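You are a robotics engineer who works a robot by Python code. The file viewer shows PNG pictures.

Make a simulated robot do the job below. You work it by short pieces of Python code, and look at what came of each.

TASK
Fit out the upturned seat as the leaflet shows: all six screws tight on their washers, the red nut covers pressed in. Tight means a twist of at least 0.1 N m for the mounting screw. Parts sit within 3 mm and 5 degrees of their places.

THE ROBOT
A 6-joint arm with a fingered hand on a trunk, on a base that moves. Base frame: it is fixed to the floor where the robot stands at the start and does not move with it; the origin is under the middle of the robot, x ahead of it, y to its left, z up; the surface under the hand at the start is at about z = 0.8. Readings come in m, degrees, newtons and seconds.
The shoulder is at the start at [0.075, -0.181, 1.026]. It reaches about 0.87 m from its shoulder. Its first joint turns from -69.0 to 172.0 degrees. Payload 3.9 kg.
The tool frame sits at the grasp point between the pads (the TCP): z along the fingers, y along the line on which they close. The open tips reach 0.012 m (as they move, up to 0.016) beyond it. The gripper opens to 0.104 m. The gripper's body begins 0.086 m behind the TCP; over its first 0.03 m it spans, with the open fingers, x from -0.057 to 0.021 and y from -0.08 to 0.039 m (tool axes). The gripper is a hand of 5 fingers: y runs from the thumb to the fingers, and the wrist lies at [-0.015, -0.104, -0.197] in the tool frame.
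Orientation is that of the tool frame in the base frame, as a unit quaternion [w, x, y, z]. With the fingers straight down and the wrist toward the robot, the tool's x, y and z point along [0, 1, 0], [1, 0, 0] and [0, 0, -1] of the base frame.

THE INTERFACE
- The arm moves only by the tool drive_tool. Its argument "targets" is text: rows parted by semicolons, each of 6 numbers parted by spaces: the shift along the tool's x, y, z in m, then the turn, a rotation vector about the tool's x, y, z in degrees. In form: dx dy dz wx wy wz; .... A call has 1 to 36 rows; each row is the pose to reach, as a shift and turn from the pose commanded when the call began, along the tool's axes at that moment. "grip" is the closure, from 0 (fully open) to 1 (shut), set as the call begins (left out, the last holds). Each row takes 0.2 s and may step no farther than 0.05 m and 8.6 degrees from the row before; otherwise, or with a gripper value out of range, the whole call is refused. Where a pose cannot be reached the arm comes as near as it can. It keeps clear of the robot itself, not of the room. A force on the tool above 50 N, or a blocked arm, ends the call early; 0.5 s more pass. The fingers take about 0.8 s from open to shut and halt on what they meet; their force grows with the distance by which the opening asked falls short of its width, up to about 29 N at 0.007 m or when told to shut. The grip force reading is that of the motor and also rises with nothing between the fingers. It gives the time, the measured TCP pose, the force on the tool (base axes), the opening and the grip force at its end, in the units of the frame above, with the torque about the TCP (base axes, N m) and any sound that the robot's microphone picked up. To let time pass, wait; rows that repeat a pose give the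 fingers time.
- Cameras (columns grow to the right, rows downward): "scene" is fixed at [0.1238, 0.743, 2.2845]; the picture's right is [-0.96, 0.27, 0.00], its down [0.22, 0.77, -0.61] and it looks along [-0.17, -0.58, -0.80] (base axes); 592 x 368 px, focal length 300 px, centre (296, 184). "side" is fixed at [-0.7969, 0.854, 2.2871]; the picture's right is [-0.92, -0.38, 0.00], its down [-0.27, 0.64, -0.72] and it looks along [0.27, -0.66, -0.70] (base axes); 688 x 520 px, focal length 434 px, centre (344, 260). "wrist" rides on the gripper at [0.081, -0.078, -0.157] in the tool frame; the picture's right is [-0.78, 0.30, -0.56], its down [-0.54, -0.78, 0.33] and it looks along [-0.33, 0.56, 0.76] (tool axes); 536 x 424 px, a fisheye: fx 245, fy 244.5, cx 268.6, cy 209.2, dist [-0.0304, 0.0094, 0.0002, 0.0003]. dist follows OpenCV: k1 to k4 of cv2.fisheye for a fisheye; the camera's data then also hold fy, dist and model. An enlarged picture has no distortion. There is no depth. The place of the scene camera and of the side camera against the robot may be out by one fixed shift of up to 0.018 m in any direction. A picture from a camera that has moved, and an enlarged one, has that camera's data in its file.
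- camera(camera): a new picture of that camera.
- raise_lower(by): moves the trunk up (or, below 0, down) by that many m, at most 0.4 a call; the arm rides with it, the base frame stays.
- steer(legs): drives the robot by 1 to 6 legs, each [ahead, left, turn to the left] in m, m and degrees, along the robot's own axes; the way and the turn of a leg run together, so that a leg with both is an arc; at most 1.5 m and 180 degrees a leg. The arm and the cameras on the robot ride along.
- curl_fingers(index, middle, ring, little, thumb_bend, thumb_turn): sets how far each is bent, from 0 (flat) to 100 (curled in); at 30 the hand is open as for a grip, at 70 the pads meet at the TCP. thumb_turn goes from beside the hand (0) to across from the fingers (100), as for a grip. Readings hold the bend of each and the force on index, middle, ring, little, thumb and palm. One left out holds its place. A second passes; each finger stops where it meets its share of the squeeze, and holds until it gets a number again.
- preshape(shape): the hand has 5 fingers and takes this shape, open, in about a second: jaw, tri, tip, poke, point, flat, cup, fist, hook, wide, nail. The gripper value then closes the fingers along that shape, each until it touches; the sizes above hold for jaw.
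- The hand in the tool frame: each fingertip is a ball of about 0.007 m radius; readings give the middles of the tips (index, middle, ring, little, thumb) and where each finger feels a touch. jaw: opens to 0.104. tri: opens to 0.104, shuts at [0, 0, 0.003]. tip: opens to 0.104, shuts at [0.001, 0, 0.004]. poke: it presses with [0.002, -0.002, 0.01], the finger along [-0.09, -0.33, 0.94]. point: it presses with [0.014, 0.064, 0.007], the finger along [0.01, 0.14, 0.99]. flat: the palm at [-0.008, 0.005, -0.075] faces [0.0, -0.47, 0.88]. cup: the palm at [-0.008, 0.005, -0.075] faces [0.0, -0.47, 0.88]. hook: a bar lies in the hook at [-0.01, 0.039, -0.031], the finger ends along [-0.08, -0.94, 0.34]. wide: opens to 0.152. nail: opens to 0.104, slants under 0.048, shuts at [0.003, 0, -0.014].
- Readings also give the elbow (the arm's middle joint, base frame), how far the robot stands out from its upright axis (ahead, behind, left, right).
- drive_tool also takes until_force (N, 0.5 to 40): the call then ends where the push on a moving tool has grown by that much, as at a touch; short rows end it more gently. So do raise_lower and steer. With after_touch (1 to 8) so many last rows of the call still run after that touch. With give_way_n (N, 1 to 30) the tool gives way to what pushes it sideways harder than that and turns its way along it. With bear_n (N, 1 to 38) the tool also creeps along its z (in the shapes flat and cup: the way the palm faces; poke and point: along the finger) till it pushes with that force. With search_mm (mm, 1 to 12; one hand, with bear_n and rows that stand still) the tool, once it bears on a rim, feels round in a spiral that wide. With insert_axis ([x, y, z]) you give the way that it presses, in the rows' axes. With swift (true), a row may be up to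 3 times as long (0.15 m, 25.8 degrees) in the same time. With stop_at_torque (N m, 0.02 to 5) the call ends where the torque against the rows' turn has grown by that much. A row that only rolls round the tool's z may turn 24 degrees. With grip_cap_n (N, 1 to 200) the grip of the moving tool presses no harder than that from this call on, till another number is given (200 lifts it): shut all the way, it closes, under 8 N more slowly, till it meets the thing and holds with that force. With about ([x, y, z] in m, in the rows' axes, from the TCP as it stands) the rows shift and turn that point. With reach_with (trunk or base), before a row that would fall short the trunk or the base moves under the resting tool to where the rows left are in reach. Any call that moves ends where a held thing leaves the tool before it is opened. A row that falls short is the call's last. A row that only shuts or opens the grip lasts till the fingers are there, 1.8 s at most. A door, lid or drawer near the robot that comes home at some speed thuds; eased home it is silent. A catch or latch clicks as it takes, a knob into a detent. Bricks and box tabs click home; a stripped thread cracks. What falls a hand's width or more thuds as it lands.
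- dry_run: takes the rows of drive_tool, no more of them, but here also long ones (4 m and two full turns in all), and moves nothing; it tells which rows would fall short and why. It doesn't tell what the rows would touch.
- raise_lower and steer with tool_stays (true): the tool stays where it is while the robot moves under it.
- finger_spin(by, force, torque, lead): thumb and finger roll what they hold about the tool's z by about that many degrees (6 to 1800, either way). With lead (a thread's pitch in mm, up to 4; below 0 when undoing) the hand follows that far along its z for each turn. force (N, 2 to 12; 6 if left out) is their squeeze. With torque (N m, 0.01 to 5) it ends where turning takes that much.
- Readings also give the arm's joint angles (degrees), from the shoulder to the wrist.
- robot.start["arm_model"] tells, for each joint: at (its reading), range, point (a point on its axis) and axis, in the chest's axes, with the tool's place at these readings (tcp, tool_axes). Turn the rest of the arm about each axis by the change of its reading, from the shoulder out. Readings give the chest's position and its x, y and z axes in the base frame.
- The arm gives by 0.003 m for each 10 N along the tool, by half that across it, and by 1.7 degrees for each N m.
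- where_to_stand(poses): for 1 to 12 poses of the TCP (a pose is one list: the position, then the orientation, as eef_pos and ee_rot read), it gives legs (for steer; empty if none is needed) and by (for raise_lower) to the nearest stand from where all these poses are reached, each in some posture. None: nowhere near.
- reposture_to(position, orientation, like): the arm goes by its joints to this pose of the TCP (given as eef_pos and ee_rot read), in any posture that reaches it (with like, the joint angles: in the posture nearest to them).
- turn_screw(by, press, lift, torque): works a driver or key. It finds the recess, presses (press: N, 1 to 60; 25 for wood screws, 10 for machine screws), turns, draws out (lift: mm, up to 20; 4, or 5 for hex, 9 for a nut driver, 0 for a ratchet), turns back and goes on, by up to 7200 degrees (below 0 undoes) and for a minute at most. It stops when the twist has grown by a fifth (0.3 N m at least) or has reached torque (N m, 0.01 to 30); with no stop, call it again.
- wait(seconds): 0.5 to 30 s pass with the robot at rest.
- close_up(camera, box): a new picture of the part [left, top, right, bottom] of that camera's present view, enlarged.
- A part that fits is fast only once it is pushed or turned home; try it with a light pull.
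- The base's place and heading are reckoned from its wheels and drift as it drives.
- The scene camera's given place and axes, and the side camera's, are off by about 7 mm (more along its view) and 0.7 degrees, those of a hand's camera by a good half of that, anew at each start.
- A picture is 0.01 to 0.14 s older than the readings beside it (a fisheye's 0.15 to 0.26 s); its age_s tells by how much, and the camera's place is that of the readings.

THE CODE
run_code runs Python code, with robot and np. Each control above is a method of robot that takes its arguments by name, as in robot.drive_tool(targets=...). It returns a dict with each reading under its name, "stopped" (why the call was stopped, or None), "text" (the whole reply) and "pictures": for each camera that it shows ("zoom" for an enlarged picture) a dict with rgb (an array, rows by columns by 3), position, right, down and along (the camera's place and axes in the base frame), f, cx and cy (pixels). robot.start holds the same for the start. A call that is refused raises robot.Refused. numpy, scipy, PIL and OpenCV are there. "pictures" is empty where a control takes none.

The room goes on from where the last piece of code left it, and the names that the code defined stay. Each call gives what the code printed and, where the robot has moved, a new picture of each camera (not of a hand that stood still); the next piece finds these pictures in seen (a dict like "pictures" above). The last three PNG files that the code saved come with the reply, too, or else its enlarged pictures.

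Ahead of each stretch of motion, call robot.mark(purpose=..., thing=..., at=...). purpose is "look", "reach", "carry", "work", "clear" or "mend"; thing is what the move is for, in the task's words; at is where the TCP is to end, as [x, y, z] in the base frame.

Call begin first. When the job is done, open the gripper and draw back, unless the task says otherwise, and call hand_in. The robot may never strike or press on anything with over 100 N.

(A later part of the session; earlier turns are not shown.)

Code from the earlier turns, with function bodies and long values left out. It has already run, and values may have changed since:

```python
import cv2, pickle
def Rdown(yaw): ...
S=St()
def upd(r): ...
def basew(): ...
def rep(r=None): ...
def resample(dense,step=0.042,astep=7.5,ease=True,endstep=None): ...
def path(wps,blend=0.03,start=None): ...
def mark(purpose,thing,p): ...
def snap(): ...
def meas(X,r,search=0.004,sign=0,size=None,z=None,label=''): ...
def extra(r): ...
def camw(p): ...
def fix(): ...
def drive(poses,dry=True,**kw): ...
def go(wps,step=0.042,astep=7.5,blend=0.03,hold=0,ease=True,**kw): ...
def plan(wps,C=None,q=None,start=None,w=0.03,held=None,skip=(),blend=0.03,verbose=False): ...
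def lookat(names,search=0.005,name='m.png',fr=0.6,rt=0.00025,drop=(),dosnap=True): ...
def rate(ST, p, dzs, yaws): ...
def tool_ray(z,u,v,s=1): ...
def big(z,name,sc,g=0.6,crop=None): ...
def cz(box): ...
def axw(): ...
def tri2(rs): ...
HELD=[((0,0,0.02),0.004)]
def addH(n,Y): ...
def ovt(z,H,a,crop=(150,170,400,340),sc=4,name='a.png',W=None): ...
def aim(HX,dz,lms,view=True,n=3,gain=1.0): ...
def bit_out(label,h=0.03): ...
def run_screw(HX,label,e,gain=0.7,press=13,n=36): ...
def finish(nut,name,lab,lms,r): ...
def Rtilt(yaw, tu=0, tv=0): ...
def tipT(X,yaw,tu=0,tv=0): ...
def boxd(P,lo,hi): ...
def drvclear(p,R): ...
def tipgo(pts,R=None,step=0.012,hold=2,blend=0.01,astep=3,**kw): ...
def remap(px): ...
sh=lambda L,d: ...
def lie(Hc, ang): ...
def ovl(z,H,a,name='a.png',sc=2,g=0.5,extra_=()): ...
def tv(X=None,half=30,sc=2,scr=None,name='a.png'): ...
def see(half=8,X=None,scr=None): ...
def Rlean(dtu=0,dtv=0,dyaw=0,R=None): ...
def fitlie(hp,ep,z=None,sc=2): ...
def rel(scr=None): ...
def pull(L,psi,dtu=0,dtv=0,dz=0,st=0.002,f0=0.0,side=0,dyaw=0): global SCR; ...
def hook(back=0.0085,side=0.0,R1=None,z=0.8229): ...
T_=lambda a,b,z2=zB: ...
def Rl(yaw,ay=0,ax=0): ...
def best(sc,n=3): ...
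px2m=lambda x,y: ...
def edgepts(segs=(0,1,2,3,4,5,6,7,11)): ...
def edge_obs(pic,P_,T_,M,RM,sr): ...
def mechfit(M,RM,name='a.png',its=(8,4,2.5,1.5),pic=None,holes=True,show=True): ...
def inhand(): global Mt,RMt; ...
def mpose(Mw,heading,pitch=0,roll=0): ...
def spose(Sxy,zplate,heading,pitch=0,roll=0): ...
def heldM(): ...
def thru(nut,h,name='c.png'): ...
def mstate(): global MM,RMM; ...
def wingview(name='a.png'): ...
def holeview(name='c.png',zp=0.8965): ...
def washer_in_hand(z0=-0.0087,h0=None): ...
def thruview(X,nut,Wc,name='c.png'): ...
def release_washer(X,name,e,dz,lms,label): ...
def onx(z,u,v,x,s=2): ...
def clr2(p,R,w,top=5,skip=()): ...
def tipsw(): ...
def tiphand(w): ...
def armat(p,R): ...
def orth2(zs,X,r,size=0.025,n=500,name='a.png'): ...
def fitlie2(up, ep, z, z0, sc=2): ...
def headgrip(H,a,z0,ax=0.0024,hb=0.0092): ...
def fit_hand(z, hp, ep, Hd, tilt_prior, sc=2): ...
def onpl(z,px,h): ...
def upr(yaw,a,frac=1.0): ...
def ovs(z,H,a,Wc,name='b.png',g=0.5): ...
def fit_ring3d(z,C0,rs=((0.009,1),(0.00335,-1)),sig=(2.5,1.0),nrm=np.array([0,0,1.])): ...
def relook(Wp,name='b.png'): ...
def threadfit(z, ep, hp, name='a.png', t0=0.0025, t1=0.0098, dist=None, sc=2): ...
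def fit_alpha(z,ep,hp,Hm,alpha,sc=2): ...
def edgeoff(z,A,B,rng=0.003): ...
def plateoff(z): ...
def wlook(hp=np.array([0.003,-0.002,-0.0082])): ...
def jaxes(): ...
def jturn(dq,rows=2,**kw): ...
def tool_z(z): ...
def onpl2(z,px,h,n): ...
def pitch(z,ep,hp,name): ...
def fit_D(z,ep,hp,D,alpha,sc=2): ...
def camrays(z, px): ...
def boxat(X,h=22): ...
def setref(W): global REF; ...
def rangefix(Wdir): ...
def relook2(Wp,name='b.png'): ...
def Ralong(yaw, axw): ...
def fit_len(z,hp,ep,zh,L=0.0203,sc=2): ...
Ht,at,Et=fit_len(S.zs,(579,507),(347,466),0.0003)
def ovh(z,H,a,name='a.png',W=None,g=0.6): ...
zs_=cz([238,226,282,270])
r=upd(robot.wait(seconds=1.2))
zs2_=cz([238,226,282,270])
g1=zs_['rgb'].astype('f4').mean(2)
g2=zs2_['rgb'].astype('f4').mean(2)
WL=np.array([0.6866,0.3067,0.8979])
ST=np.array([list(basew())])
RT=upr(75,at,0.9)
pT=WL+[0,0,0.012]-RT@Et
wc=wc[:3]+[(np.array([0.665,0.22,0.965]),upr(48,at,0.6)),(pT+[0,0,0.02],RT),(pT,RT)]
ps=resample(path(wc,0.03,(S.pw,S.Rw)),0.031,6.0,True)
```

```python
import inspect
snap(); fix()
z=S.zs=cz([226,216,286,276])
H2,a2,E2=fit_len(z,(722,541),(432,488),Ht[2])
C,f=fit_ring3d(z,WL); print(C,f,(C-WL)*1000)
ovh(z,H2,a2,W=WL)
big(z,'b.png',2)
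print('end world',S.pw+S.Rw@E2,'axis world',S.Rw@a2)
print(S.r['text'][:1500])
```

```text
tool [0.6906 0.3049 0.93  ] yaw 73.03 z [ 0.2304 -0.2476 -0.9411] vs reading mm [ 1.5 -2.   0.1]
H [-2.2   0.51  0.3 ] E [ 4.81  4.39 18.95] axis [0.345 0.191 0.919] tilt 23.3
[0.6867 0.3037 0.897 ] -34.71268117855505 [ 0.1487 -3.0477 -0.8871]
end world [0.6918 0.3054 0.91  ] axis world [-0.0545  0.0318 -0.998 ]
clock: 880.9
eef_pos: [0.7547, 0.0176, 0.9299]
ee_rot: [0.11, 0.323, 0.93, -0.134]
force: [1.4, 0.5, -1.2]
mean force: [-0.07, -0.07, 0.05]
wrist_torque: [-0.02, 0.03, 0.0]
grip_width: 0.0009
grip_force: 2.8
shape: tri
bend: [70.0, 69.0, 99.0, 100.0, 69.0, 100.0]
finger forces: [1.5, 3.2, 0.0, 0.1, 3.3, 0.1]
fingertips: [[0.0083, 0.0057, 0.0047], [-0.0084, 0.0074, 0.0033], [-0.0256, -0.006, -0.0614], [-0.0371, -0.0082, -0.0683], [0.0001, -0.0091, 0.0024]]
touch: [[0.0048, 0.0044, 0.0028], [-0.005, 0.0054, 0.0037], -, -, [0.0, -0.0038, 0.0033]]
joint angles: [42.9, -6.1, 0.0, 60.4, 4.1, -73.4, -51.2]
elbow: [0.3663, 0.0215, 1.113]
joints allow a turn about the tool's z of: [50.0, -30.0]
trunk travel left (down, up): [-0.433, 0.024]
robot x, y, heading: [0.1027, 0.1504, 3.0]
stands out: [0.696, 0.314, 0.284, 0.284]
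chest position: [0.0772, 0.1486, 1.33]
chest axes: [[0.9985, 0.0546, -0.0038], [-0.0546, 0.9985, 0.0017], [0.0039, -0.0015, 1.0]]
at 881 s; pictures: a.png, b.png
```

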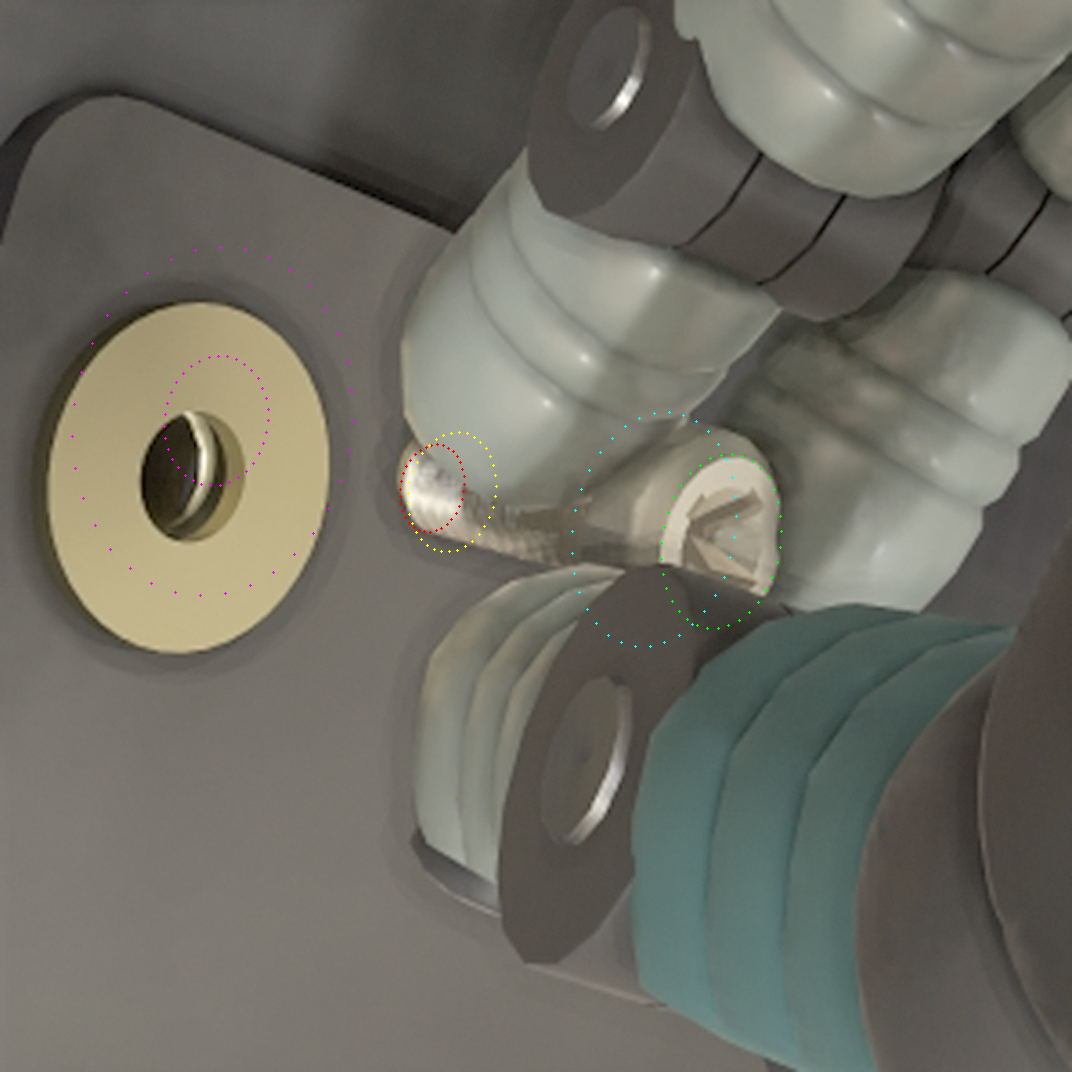

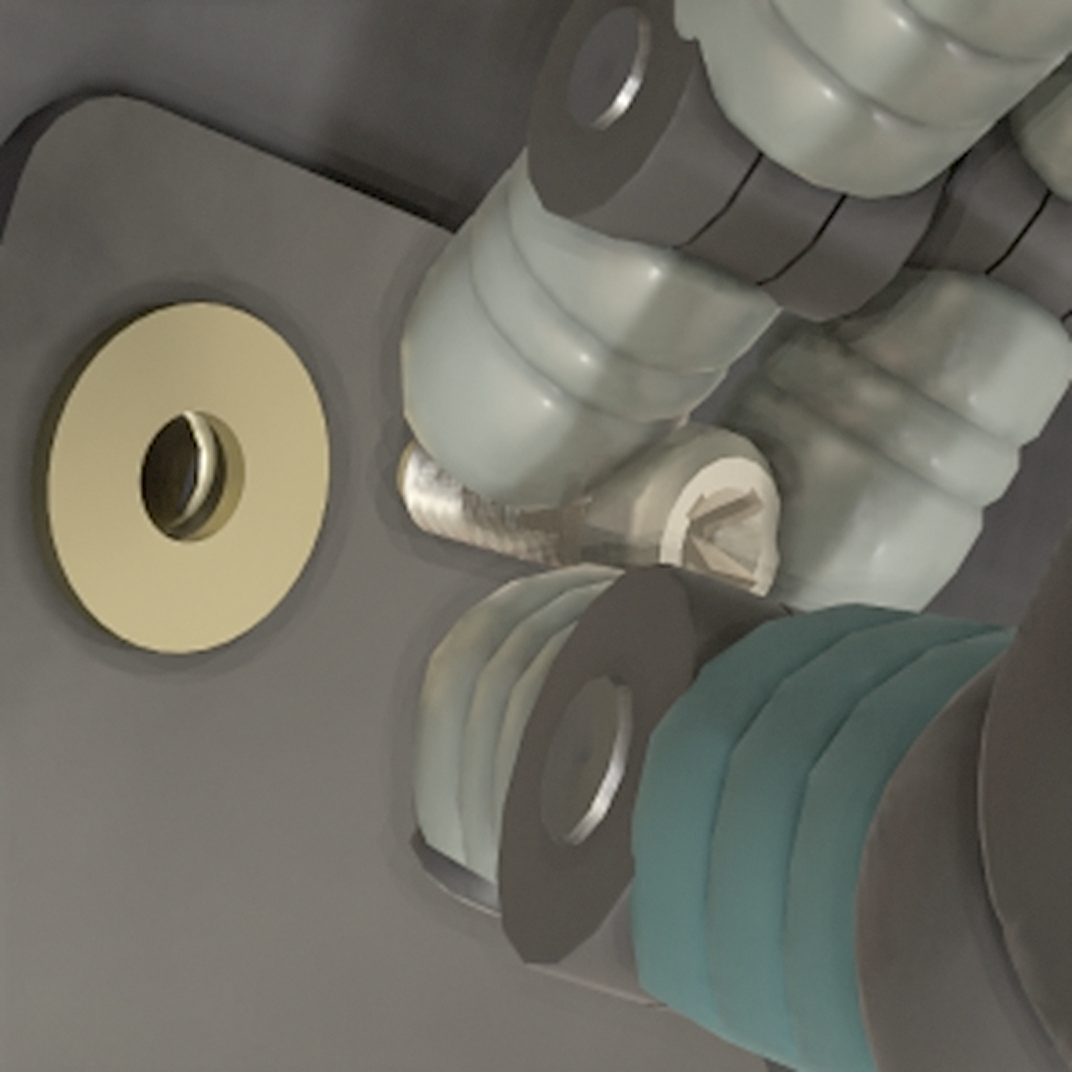

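```python
lookat(['CL','HLn2','HLf2','HRn2','HRf2','CR'])
z=S.zs=cz([226,216,286,276])
C,f=fit_ring3d(z,WL); print(C,f,(C-WL)*1000)
ovh(z,H2,a2,W=WL)
print('end world',S.pw+S.Rw@E2,'axis world',S.Rw@a2)
```

```text
CL [-0.5 -3.1] r3.57 f1.00 | HLn2 [-1.1 -3.2] r4.29 f0.86 | 
used ['CL', 'HLn2'] | cmd [0.6906 0.3049 0.93  ]
dc [0.23 6.77 2.59 4.13 7.01 2.65] sd [0.36 0.33 0.66 0.83 0.72 1.05] rms mm 0.06 tips [1.9 0.7 1. ] T [ 1.5 -4.  -0.   0.   0.  17. ]
 view 298 dv [ 0.24  1.61  0.49  2.18  0.27 -0.08] rms 0.01 2
tool [0.691  0.3071 0.9305] yaw 73.03 z [ 0.2301 -0.2456 -0.9417] vs reading mm [ 1.7 -0.1  0.7]
[0.6872 0.306  0.8975] -34.37352485097204 [ 0.5761 -0.6918 -0.3899]
end world [0.6921 0.3077 0.9105] axis world [-0.0548  0.034  -0.9979]
at 881 s; pictures: m.png, a.png
```

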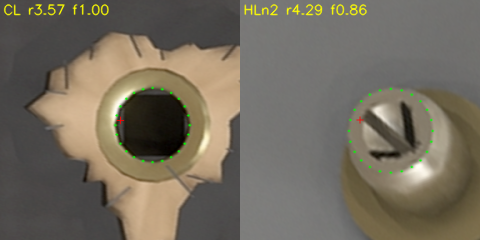

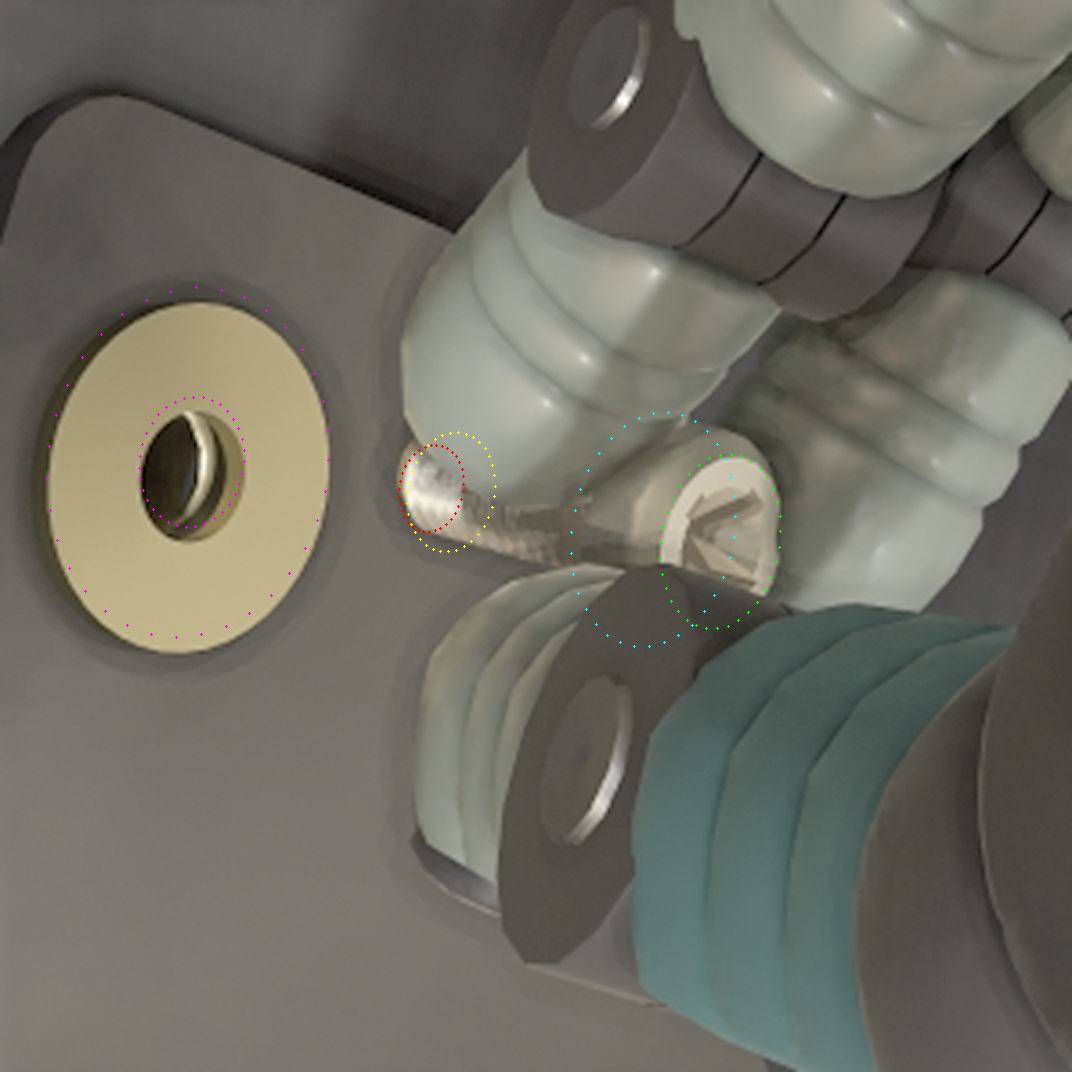

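```python
oc,dr=tool_ray(z,432,488,2); Et=E2+dr*0.0012; oh,dh=tool_ray(z,722,541,2); Ht=H2+dh*0.0012; at=(Et-Ht)/np.linalg.norm(Et-Ht)
Wm=meas(np.array([C[0],C[1],0.8979]),0.009,0.002); print(Wm['Y'],Wm['r'])
def washer_rel(z,C0):
    C,f=fit_ring3d(z,C0); o,Rc=camw(z); d=C-o; Y=o+d*(0.8979-o[2])/d[2]
    E=S.pw+S.Rw@Et; print('washer',C.round(5),'on plane',Y.round(5),'f',round(f,1),'| end-washer mm',((E-Y)*1000).round(2),'ray',(d/np.linalg.norm(d)).round(2)); return Y,E
Y,E=washer_rel(z,C)
tgt=S.pw+(Y+[0,0,0.0028]-E)
mark('carry','mechanism screw (left)',tgt)
go([(S.pw+(tgt-S.pw)*[1,1,0.55],S.Rw),(tgt,S.Rw)],step=0.004,blend=0.002,hold=4)
lookat(['CL','HLn2'])
z=S.zs=cz([226,216,286,276])
Y,E=washer_rel(z,Y); ovh(z,Ht,at,W=Y)
```

```text
[0.6868 0.306  0.8979] 0.00896576051013576
washer [0.6872 0.306  0.8975] on plane [0.6869 0.306  0.8979] f -34.4 | end-washer mm [ 6.01  1.9  11.71] ray [ 0.59  0.1  -0.8 ]
t 882.7 stopped: None | tcp [0.6834 0.3037 0.9228] yaw 73.1 z [ 0.234 -0.249 -0.94 ] F [0.7, 0.3, 0.0] T [0.0, 0.0, 0.01] w 0.0009 gf 3.3 ff [1.4, 3.0, 0.0, 0.1, 3.2, 0.0] q [ 41.  -6.   0.  62.   4. -73. -51.] 
   > mean force: [-0.07, 0.11, -0.2]
   > touch: [[0.0045, 0.0034, 0.0036], [-0.0047, 0.0051, 0.0035], -, -, [-0.0004, -0.0047, 0.0033]]
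CL [0.2 0.1] r3.58 f1.00 | HLn2 [0.6 0.4] r4.32 f0.92 | 
used ['CL', 'HLn2'] | cmd [0.685  0.3052 0.9216]
dc [0.23 6.77 2.57 4.14 6.99 2.63] sd [0.36 0.33 0.66 0.82 0.72 1.04] rms mm 0.06 tips [1.9 0.7 1. ] T [ 1.5 -3.9 -0.   0.   0.  16.9]
 view 299 dv [-0.1   0.12 -0.18 -0.06  1.1  -0.78] rms 0.01 2
tool [0.6837 0.3029 0.9213] yaw 72.95 z [ 0.2313 -0.2482 -0.9407] vs reading mm [ 0.3 -0.8 -1.5]
washer [0.6876 0.3062 0.897 ] on plane [0.6869 0.3061 0.8979] f -14.0 | end-washer mm [-1.25 -2.5   2.49] ray [ 0.64  0.12 -0.76]
at 883 s; pictures: scene, wrist, side, m.png, a.png
```

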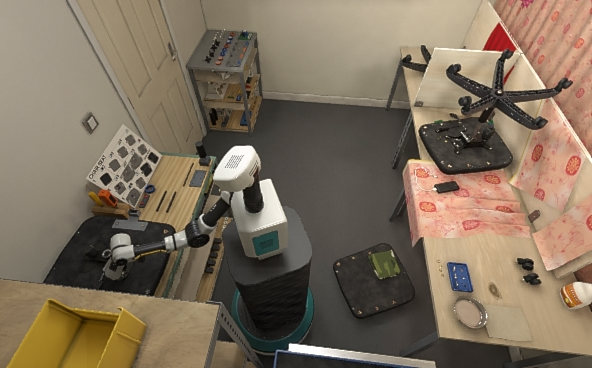

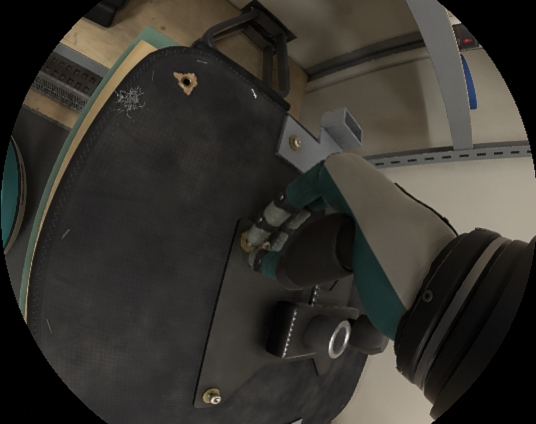

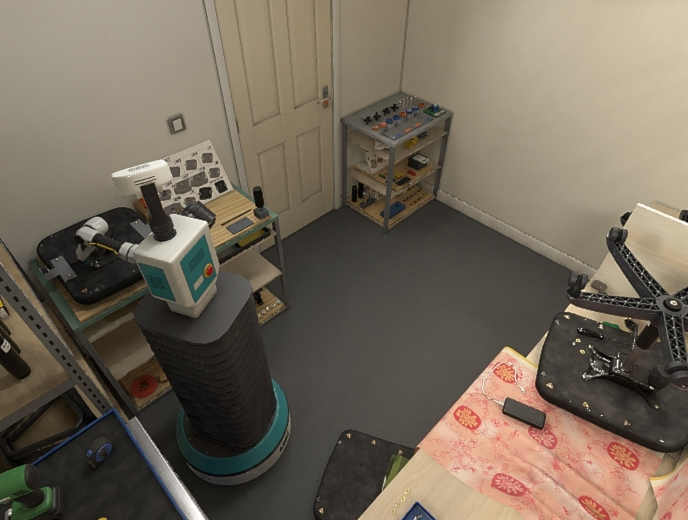

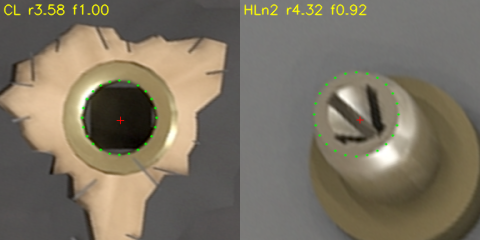

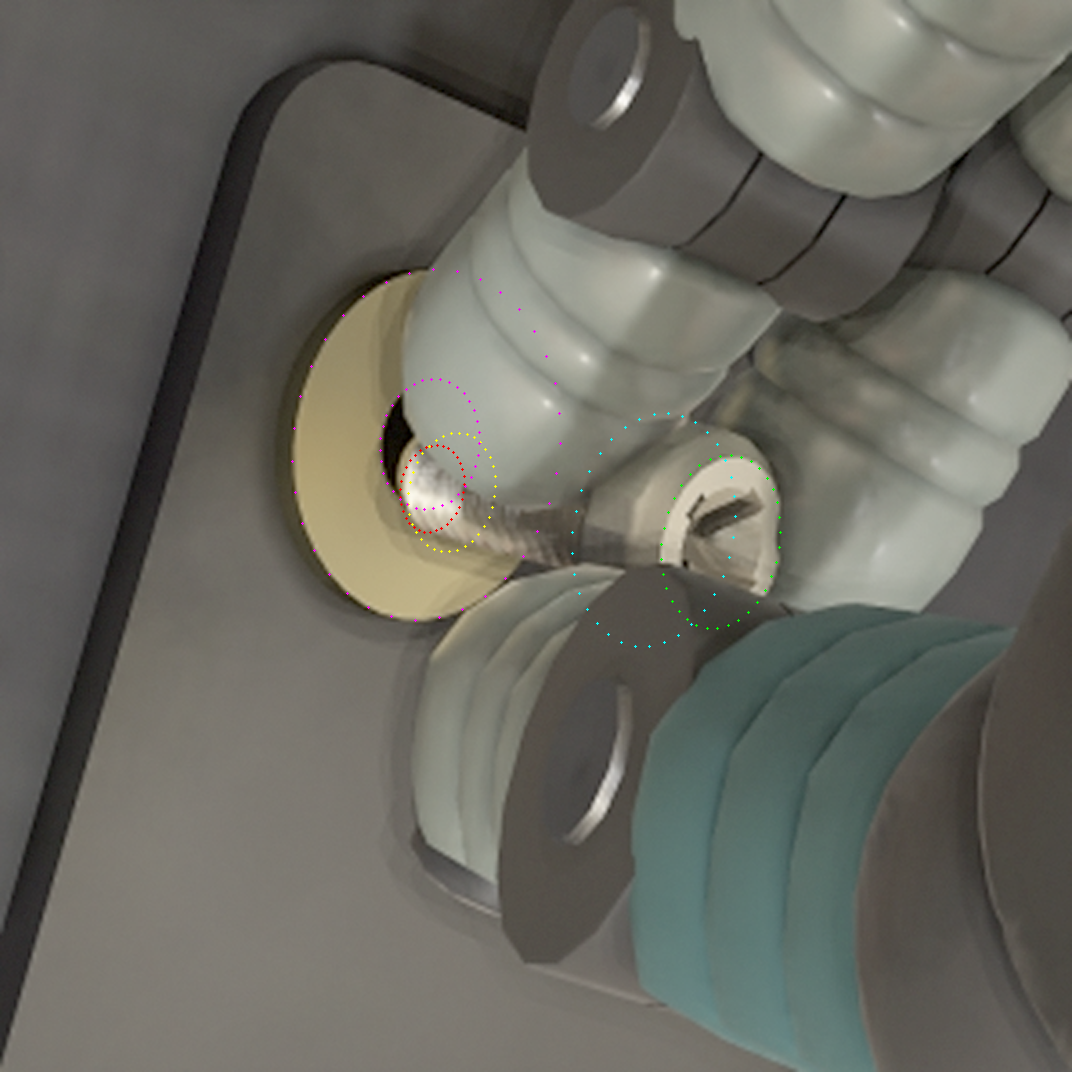

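```python
def nudge(d,hold=4,lms=['CL','HLn2'],**kw):
    global Y,E,z
    go([(S.pw+np.array(d)*1e-3,S.Rw)],step=0.0015,hold=hold,**kw)
    lookat(lms)
    z=S.zs=cz([226,216,286,276]); Y,E=washer_rel(z,Y); ovh(z,Ht,at,W=Y)
nudge([1.0,2.0,0])
```

```text
t 884.7 stopped: None | tcp [0.6854 0.3059 0.923 ] yaw 73.1 z [ 0.234 -0.249 -0.94 ] F [0.6, 0.3, -0.1] T [0.01, -0.01, 0.02] w 0.0029 gf 2.9 ff [1.4, 3.0, 0.0, 0.0, 3.3, 0.1] q [ 42.  -6.   0.  61.   4. -73. -51.] 
   > mean force: [-0.19, -0.08, 0.05]
   > touch: [[0.0049, 0.0044, 0.0017], [-0.0048, 0.0051, 0.0034], -, -, [0.0002, -0.0043, 0.0023]]
CL [0.2 0.2] r3.56 f1.00 | HLn2 [-0.4  0.3] r4.31 f0.88 | 
used ['CL', 'HLn2'] | cmd [0.6847 0.3049 0.9213]
dc [0.23 6.76 2.56 4.12 7.01 2.66] sd [0.36 0.33 0.66 0.82 0.71 1.04] rms mm 0.06 tips [1.9 0.7 1. ] T [ 1.5 -3.9 -0.   0.   0.  16.8]
 view 300 dv [-0.35 -0.51  0.61  0.06  0.27 -1.38] rms 0.01 2
tool [0.6855 0.3051 0.9214] yaw 72.97 z [ 0.2317 -0.2454 -0.9413] vs reading mm [ 0.  -0.7 -1.6]
washer [0.6875 0.3063 0.8969] on plane [0.6867 0.3062 0.8979] f -22.7 | end-washer mm [ 0.71 -0.32  2.59] ray [ 0.63  0.11 -0.77]
at 885 s; pictures: scene, wrist, side, m.png, a.png
```

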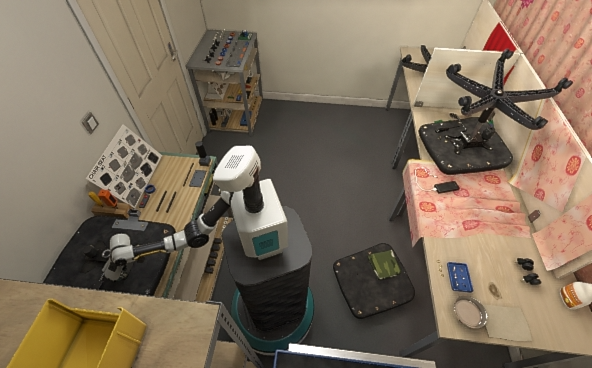

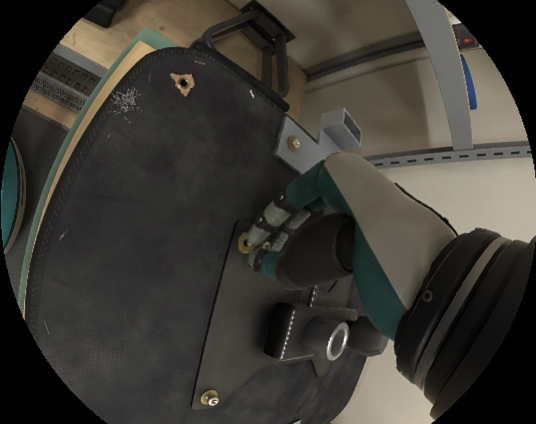

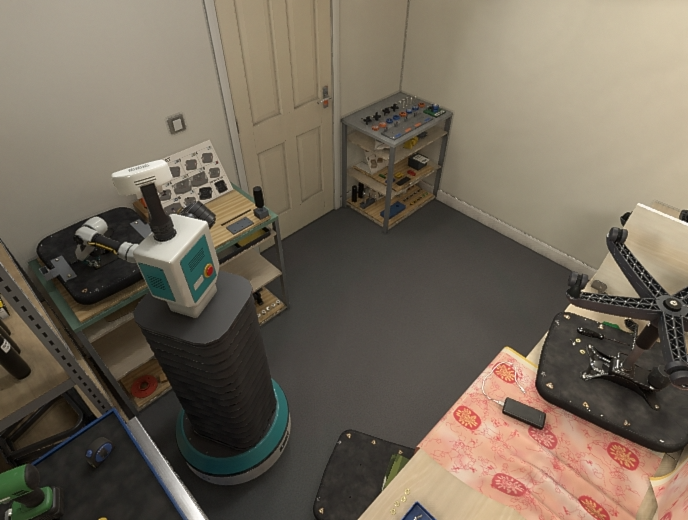

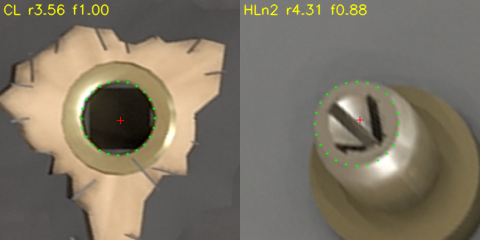

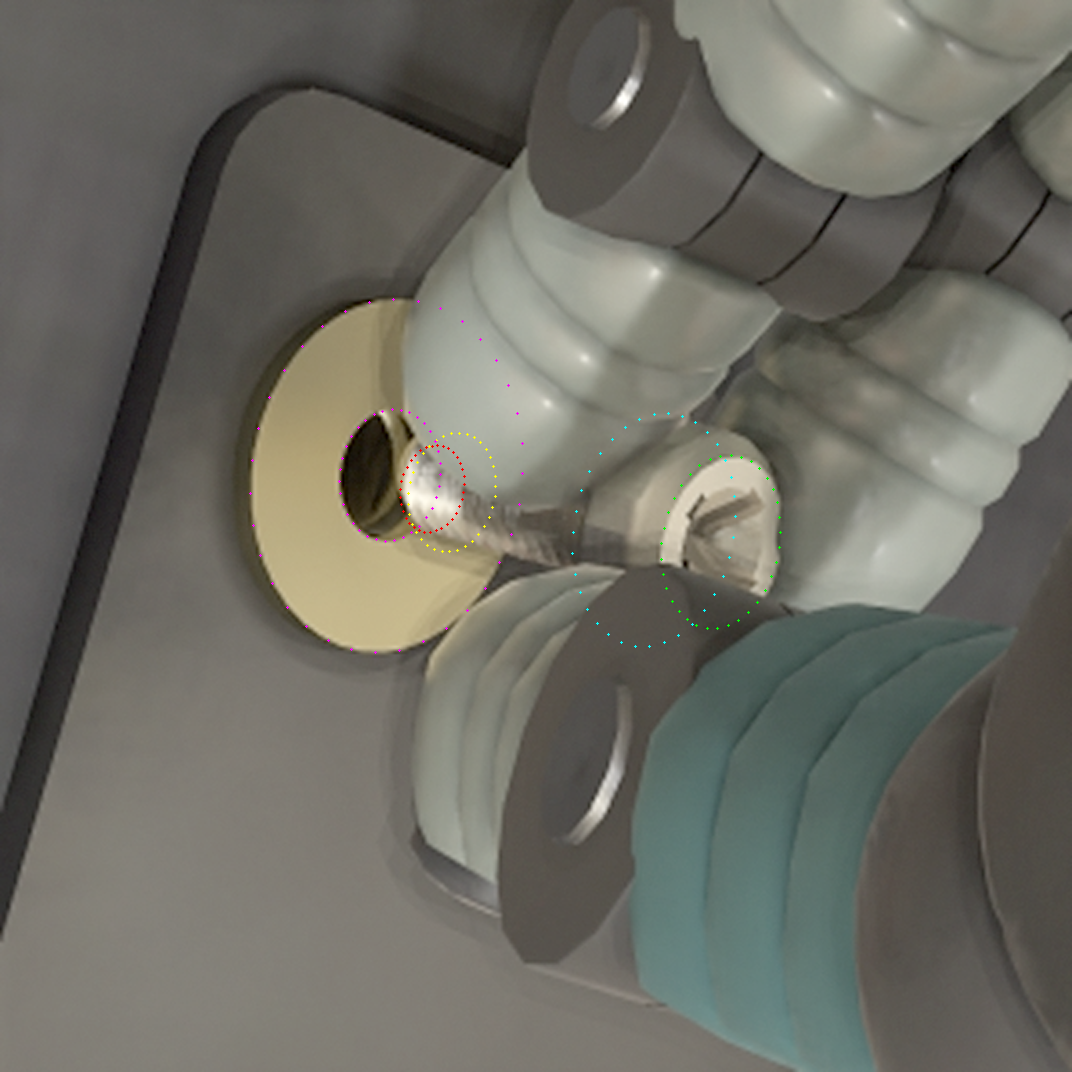

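```python
nudge([-0.2,0.2,-2.4])
```

```text
t 886.3 stopped: None | tcp [0.685  0.3062 0.9179] yaw 73.1 z [ 0.234 -0.249 -0.94 ] F [0.7, 0.2, 0.4] T [-0.01, -0.01, 0.02] w 0.003 gf 3.4 ff [1.3, 3.1, 0.0, 0.0, 3.3, 0.0] q [ 42.  -6.   0.  61.   4. -72. -51.] 
   > mean force: [0.01, -0.22, -0.12]
   > touch: [[0.0038, 0.0038, 0.0019], [-0.0053, 0.0051, 0.0027], -, -, [0.0003, -0.0037, 0.0015]]
CL [1.2 1. ] r3.60 f1.00 | HLn2 [1.5 0.9] r4.32 f0.88 | 
used ['CL', 'HLn2'] | cmd [0.6853 0.3053 0.919 ]
dc [0.22 6.76 2.54 4.12 7.01 2.65] sd [0.36 0.33 0.65 0.82 0.71 1.03] rms mm 0.06 tips [1.9 0.7 1. ] T [ 1.4 -4.2 -0.   0.   0.  17. ]
 view 301 dv [-0.78 -0.57 -0.18 -0.75  0.19  0.97] rms 0.01 2
tool [0.685  0.305  0.9187] yaw 73.05 z [ 0.2296 -0.2482 -0.9411] vs reading mm [ 0.1 -1.1  0.8]
washer [0.6883 0.3063 0.8964] on plane [0.687  0.3061 0.8979] f -11.3 | end-washer mm [-0.16 -0.38 -0.11] ray [ 0.64  0.11 -0.76]
at 886 s; pictures: scene, wrist, side, m.png, a.png
```

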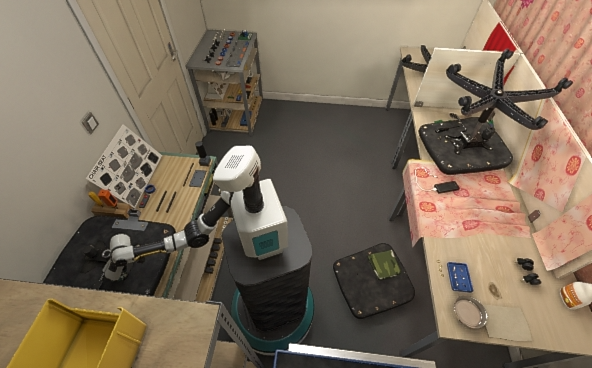

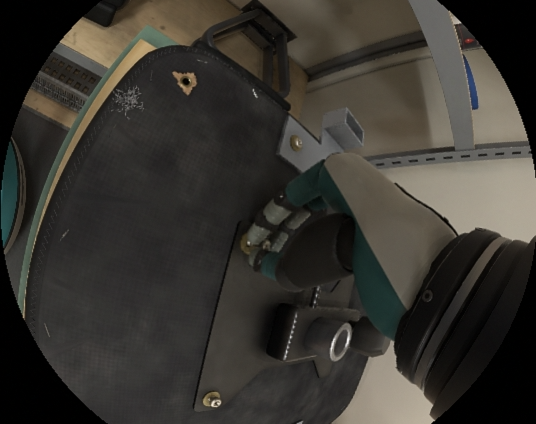

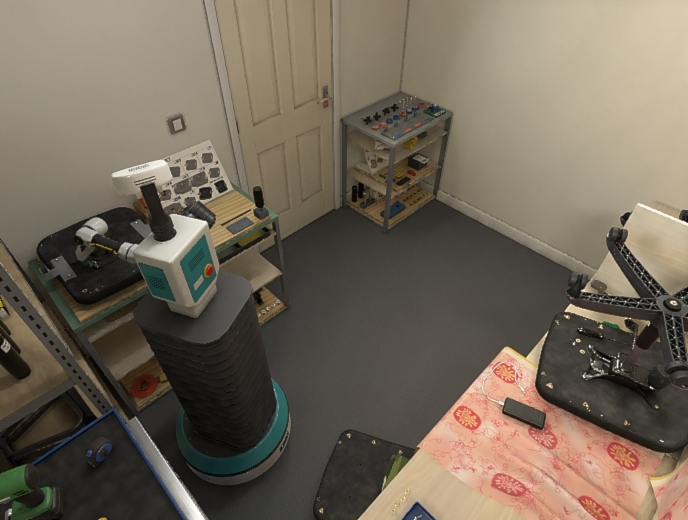

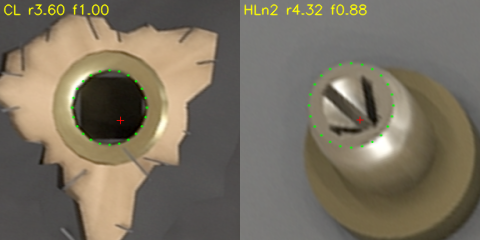

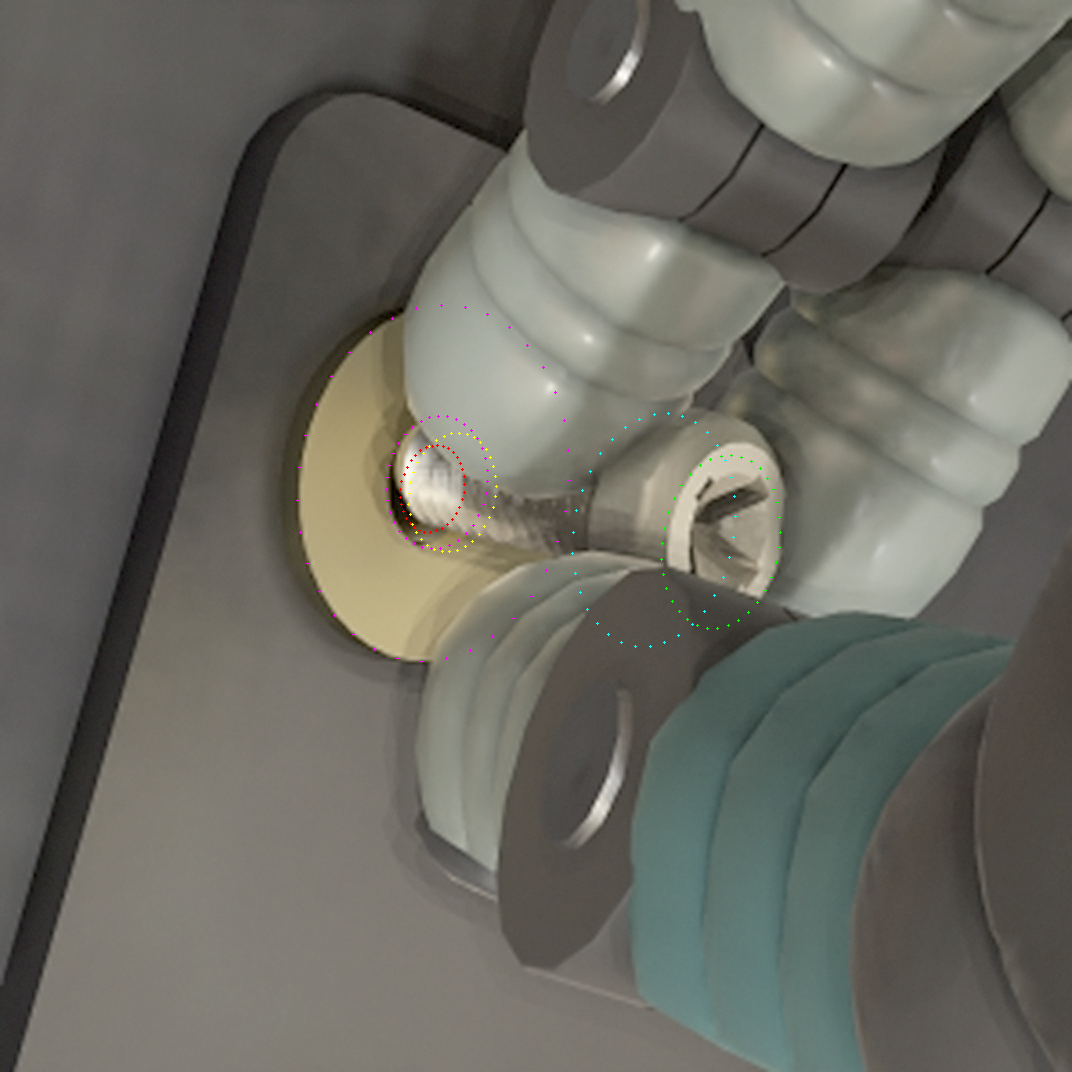

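```python
z2=cz([238,232,262,256]); big(z2,'b.png',2)
print(S.r['fingertips'],S.r['bend'])
```

```text
[[0.01, 0.0069, 0.0036], [-0.0084, 0.0074, 0.0033], [-0.0256, -0.006, -0.0614], [-0.0371, -0.0082, -0.0683], [0.0001, -0.0091, 0.0024]] [70.0, 69.0, 99.0, 100.0, 68.0, 100.0]
at 886 s; pictures: b.png
```

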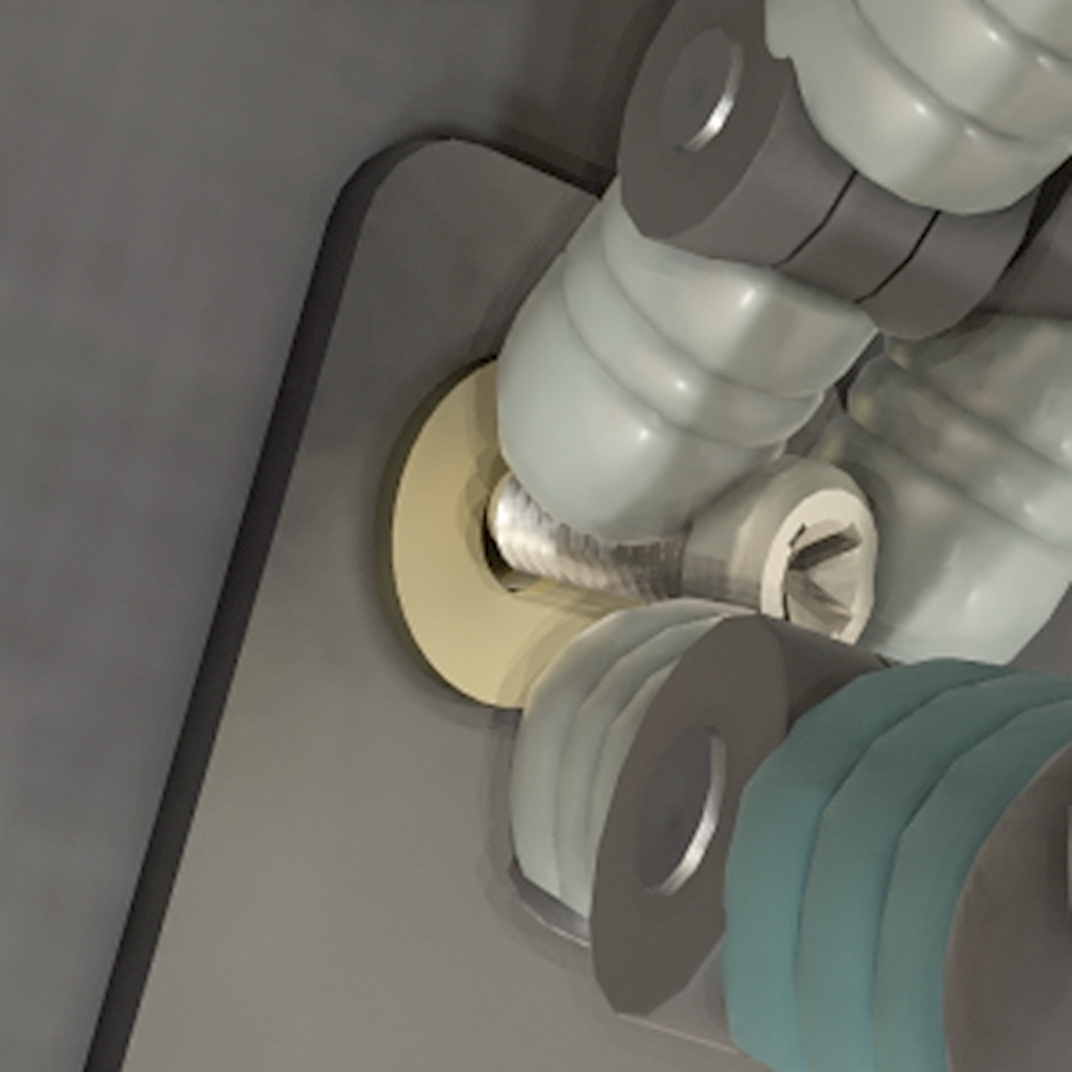

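```python
H2,a2,E2=fit_len(z,(726,528),(428,476),Ht[2]); Ht,at,Et=H2,a2,E2
Y,E=washer_rel(z,Y)
nudge([0.2,-0.1,-1.5])
```

```text
H [-2.69  1.75  1.26] E [ 4.9   5.28 19.76] axis [0.374 0.174 0.911] tilt 24.4
washer [0.6883 0.3063 0.8964] on plane [0.687  0.3061 0.8979] f -11.3 | end-washer mm [-0.57  0.15 -0.14] ray [ 0.64  0.11 -0.76]
t 887.8 stopped: None | tcp [0.6847 0.3058 0.9193] yaw 73.2 z [ 0.234 -0.249 -0.94 ] F [0.1, 0.2, -0.3] T [-0.01, -0.02, 0.01] w 0.003 gf 3.0 ff [1.4, 2.9, 0.0, 0.0, 3.2, 0.0] q [ 42.  -6.   0.  60.   4. -72. -51.] 
   > mean force: [-0.1, 0.12, 0.25]
   > touch: [[0.0047, 0.0046, 0.0025], [-0.0052, 0.0049, 0.0035], -, -, [0.0001, -0.0044, 0.0026]]
CL [ 0.7 -0.1] r3.59 f1.00 | HLn2 [1.  0.2] r4.33 f0.86 | 
used ['CL', 'HLn2'] | cmd [0.6852 0.3049 0.9172]
dc [0.22 6.75 2.53 4.12 7.   2.65] sd [0.36 0.33 0.65 0.82 0.71 1.03] rms mm 0.06 tips [1.9 0.7 1. ] T [ 1.3 -4.1 -0.   0.   0.  17. ]
 view 302 dv [-0.43  0.18 -0.07  0.12  1.41 -0.6 ] rms 0.01 2
tool [0.6856 0.3052 0.9178] yaw 72.98 z [ 0.2314 -0.2475 -0.9408] vs reading mm [ 1.1 -0.7 -1.4]
washer [0.6878 0.3064 0.8967] on plane [0.6868 0.3062 0.8979] f -13.9 | end-washer mm [ 0.37  0.14 -1.01] ray [ 0.64  0.11 -0.76]
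at 888 s; pictures: scene, wrist, side, m.png, a.png
```

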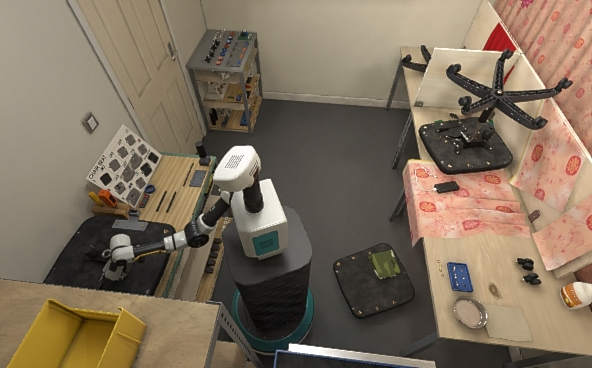

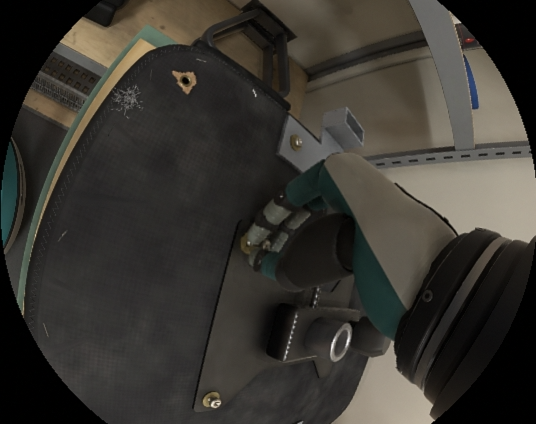

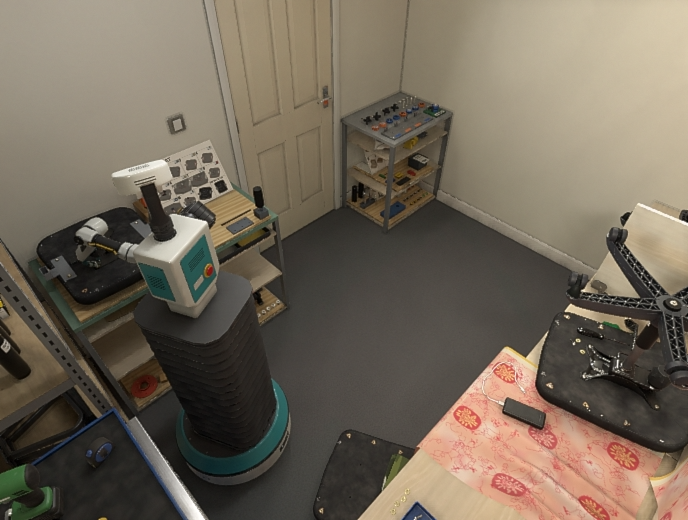

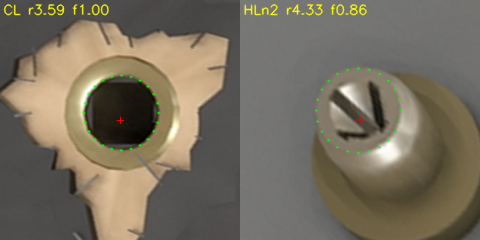

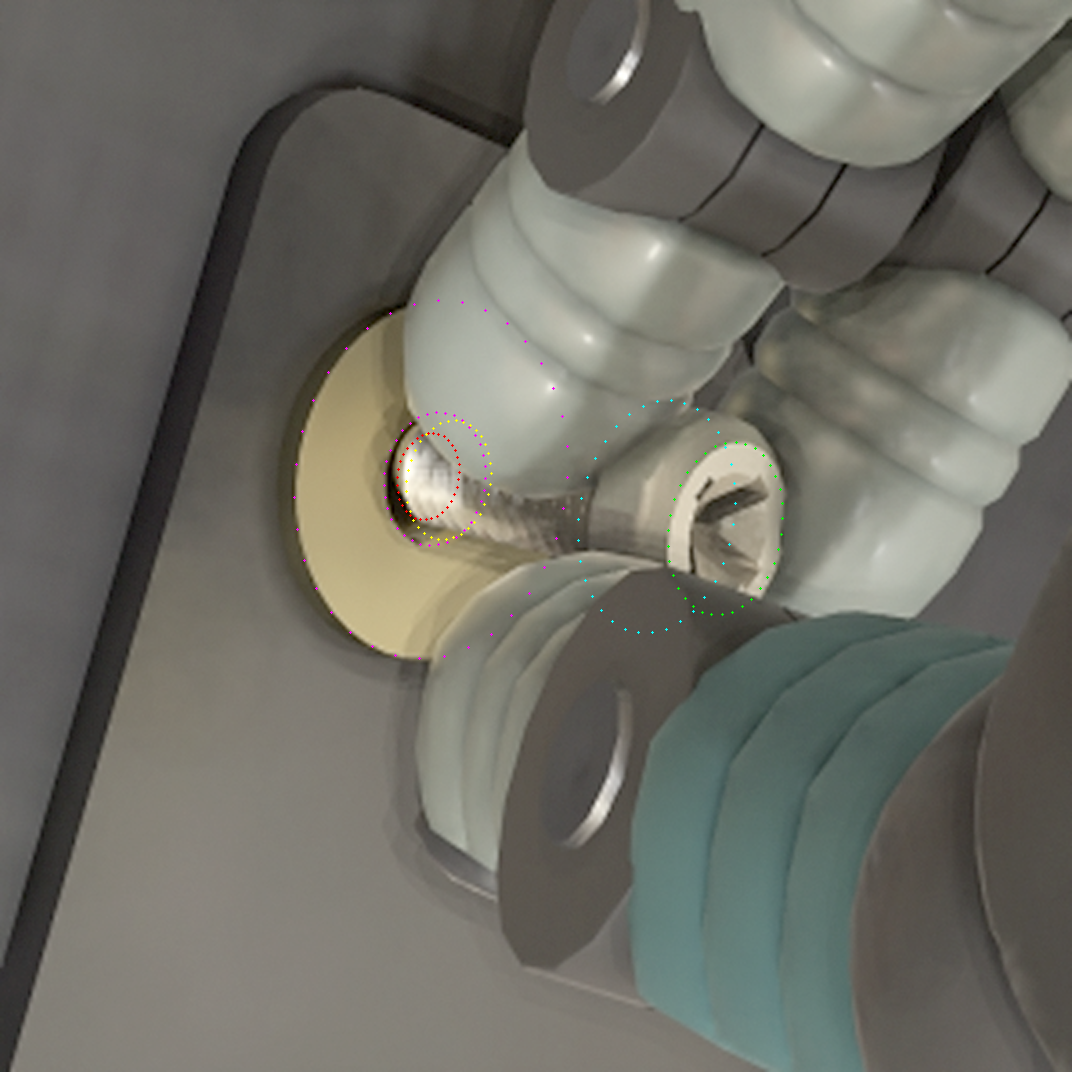

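```python
nudge([-0.1,0,-1.8])
```

```text
t 889.3 stopped: None | tcp [0.6844 0.3066 0.917 ] yaw 73.2 z [ 0.234 -0.249 -0.94 ] F [-0.1, 0.7, 0.5] T [0.06, 0.0, 0.04] w 0.0028 gf 3.1 ff [1.5, 3.0, 0.1, 0.0, 3.3, 0.1] q [ 42.  -6.   0.  60.   4. -72. -51.] 
   > mean force: [0.06, 0.16, 0.86]
   > touch: [[0.0049, 0.0044, 0.0041], [-0.0047, 0.0043, 0.0027], -, -, [0.0001, -0.0033, 0.0019]]
CL [ 0.6 -0.2] r3.57 f1.00 | HLn2 [ 0.2 -0.3] r4.30 f0.88 | 
used ['CL', 'HLn2'] | cmd [0.6855 0.3052 0.916 ]
dc [0.22 6.75 2.53 4.1  7.02 2.68] sd [0.36 0.33 0.65 0.81 0.71 1.02] rms mm 0.06 tips [1.9 0.7 1. ] T [ 1.3 -4.2 -0.   0.   0.  17.1]
 view 303 dv [-0.57 -0.18  0.39  0.22 -0.05  0.33] rms 0.00 2
tool [0.6854 0.3052 0.9161] yaw 72.94 z [ 0.2319 -0.2464 -0.941 ] vs reading mm [ 1.1 -1.4 -0.9]
washer [0.6893 0.3065 0.8948] on plane [0.6866 0.306  0.8979] f -8.5 | end-washer mm [ 0.35  0.37 -2.72] ray [ 0.64  0.11 -0.76]
at 889 s; pictures: scene, wrist, side, m.png, a.png
```

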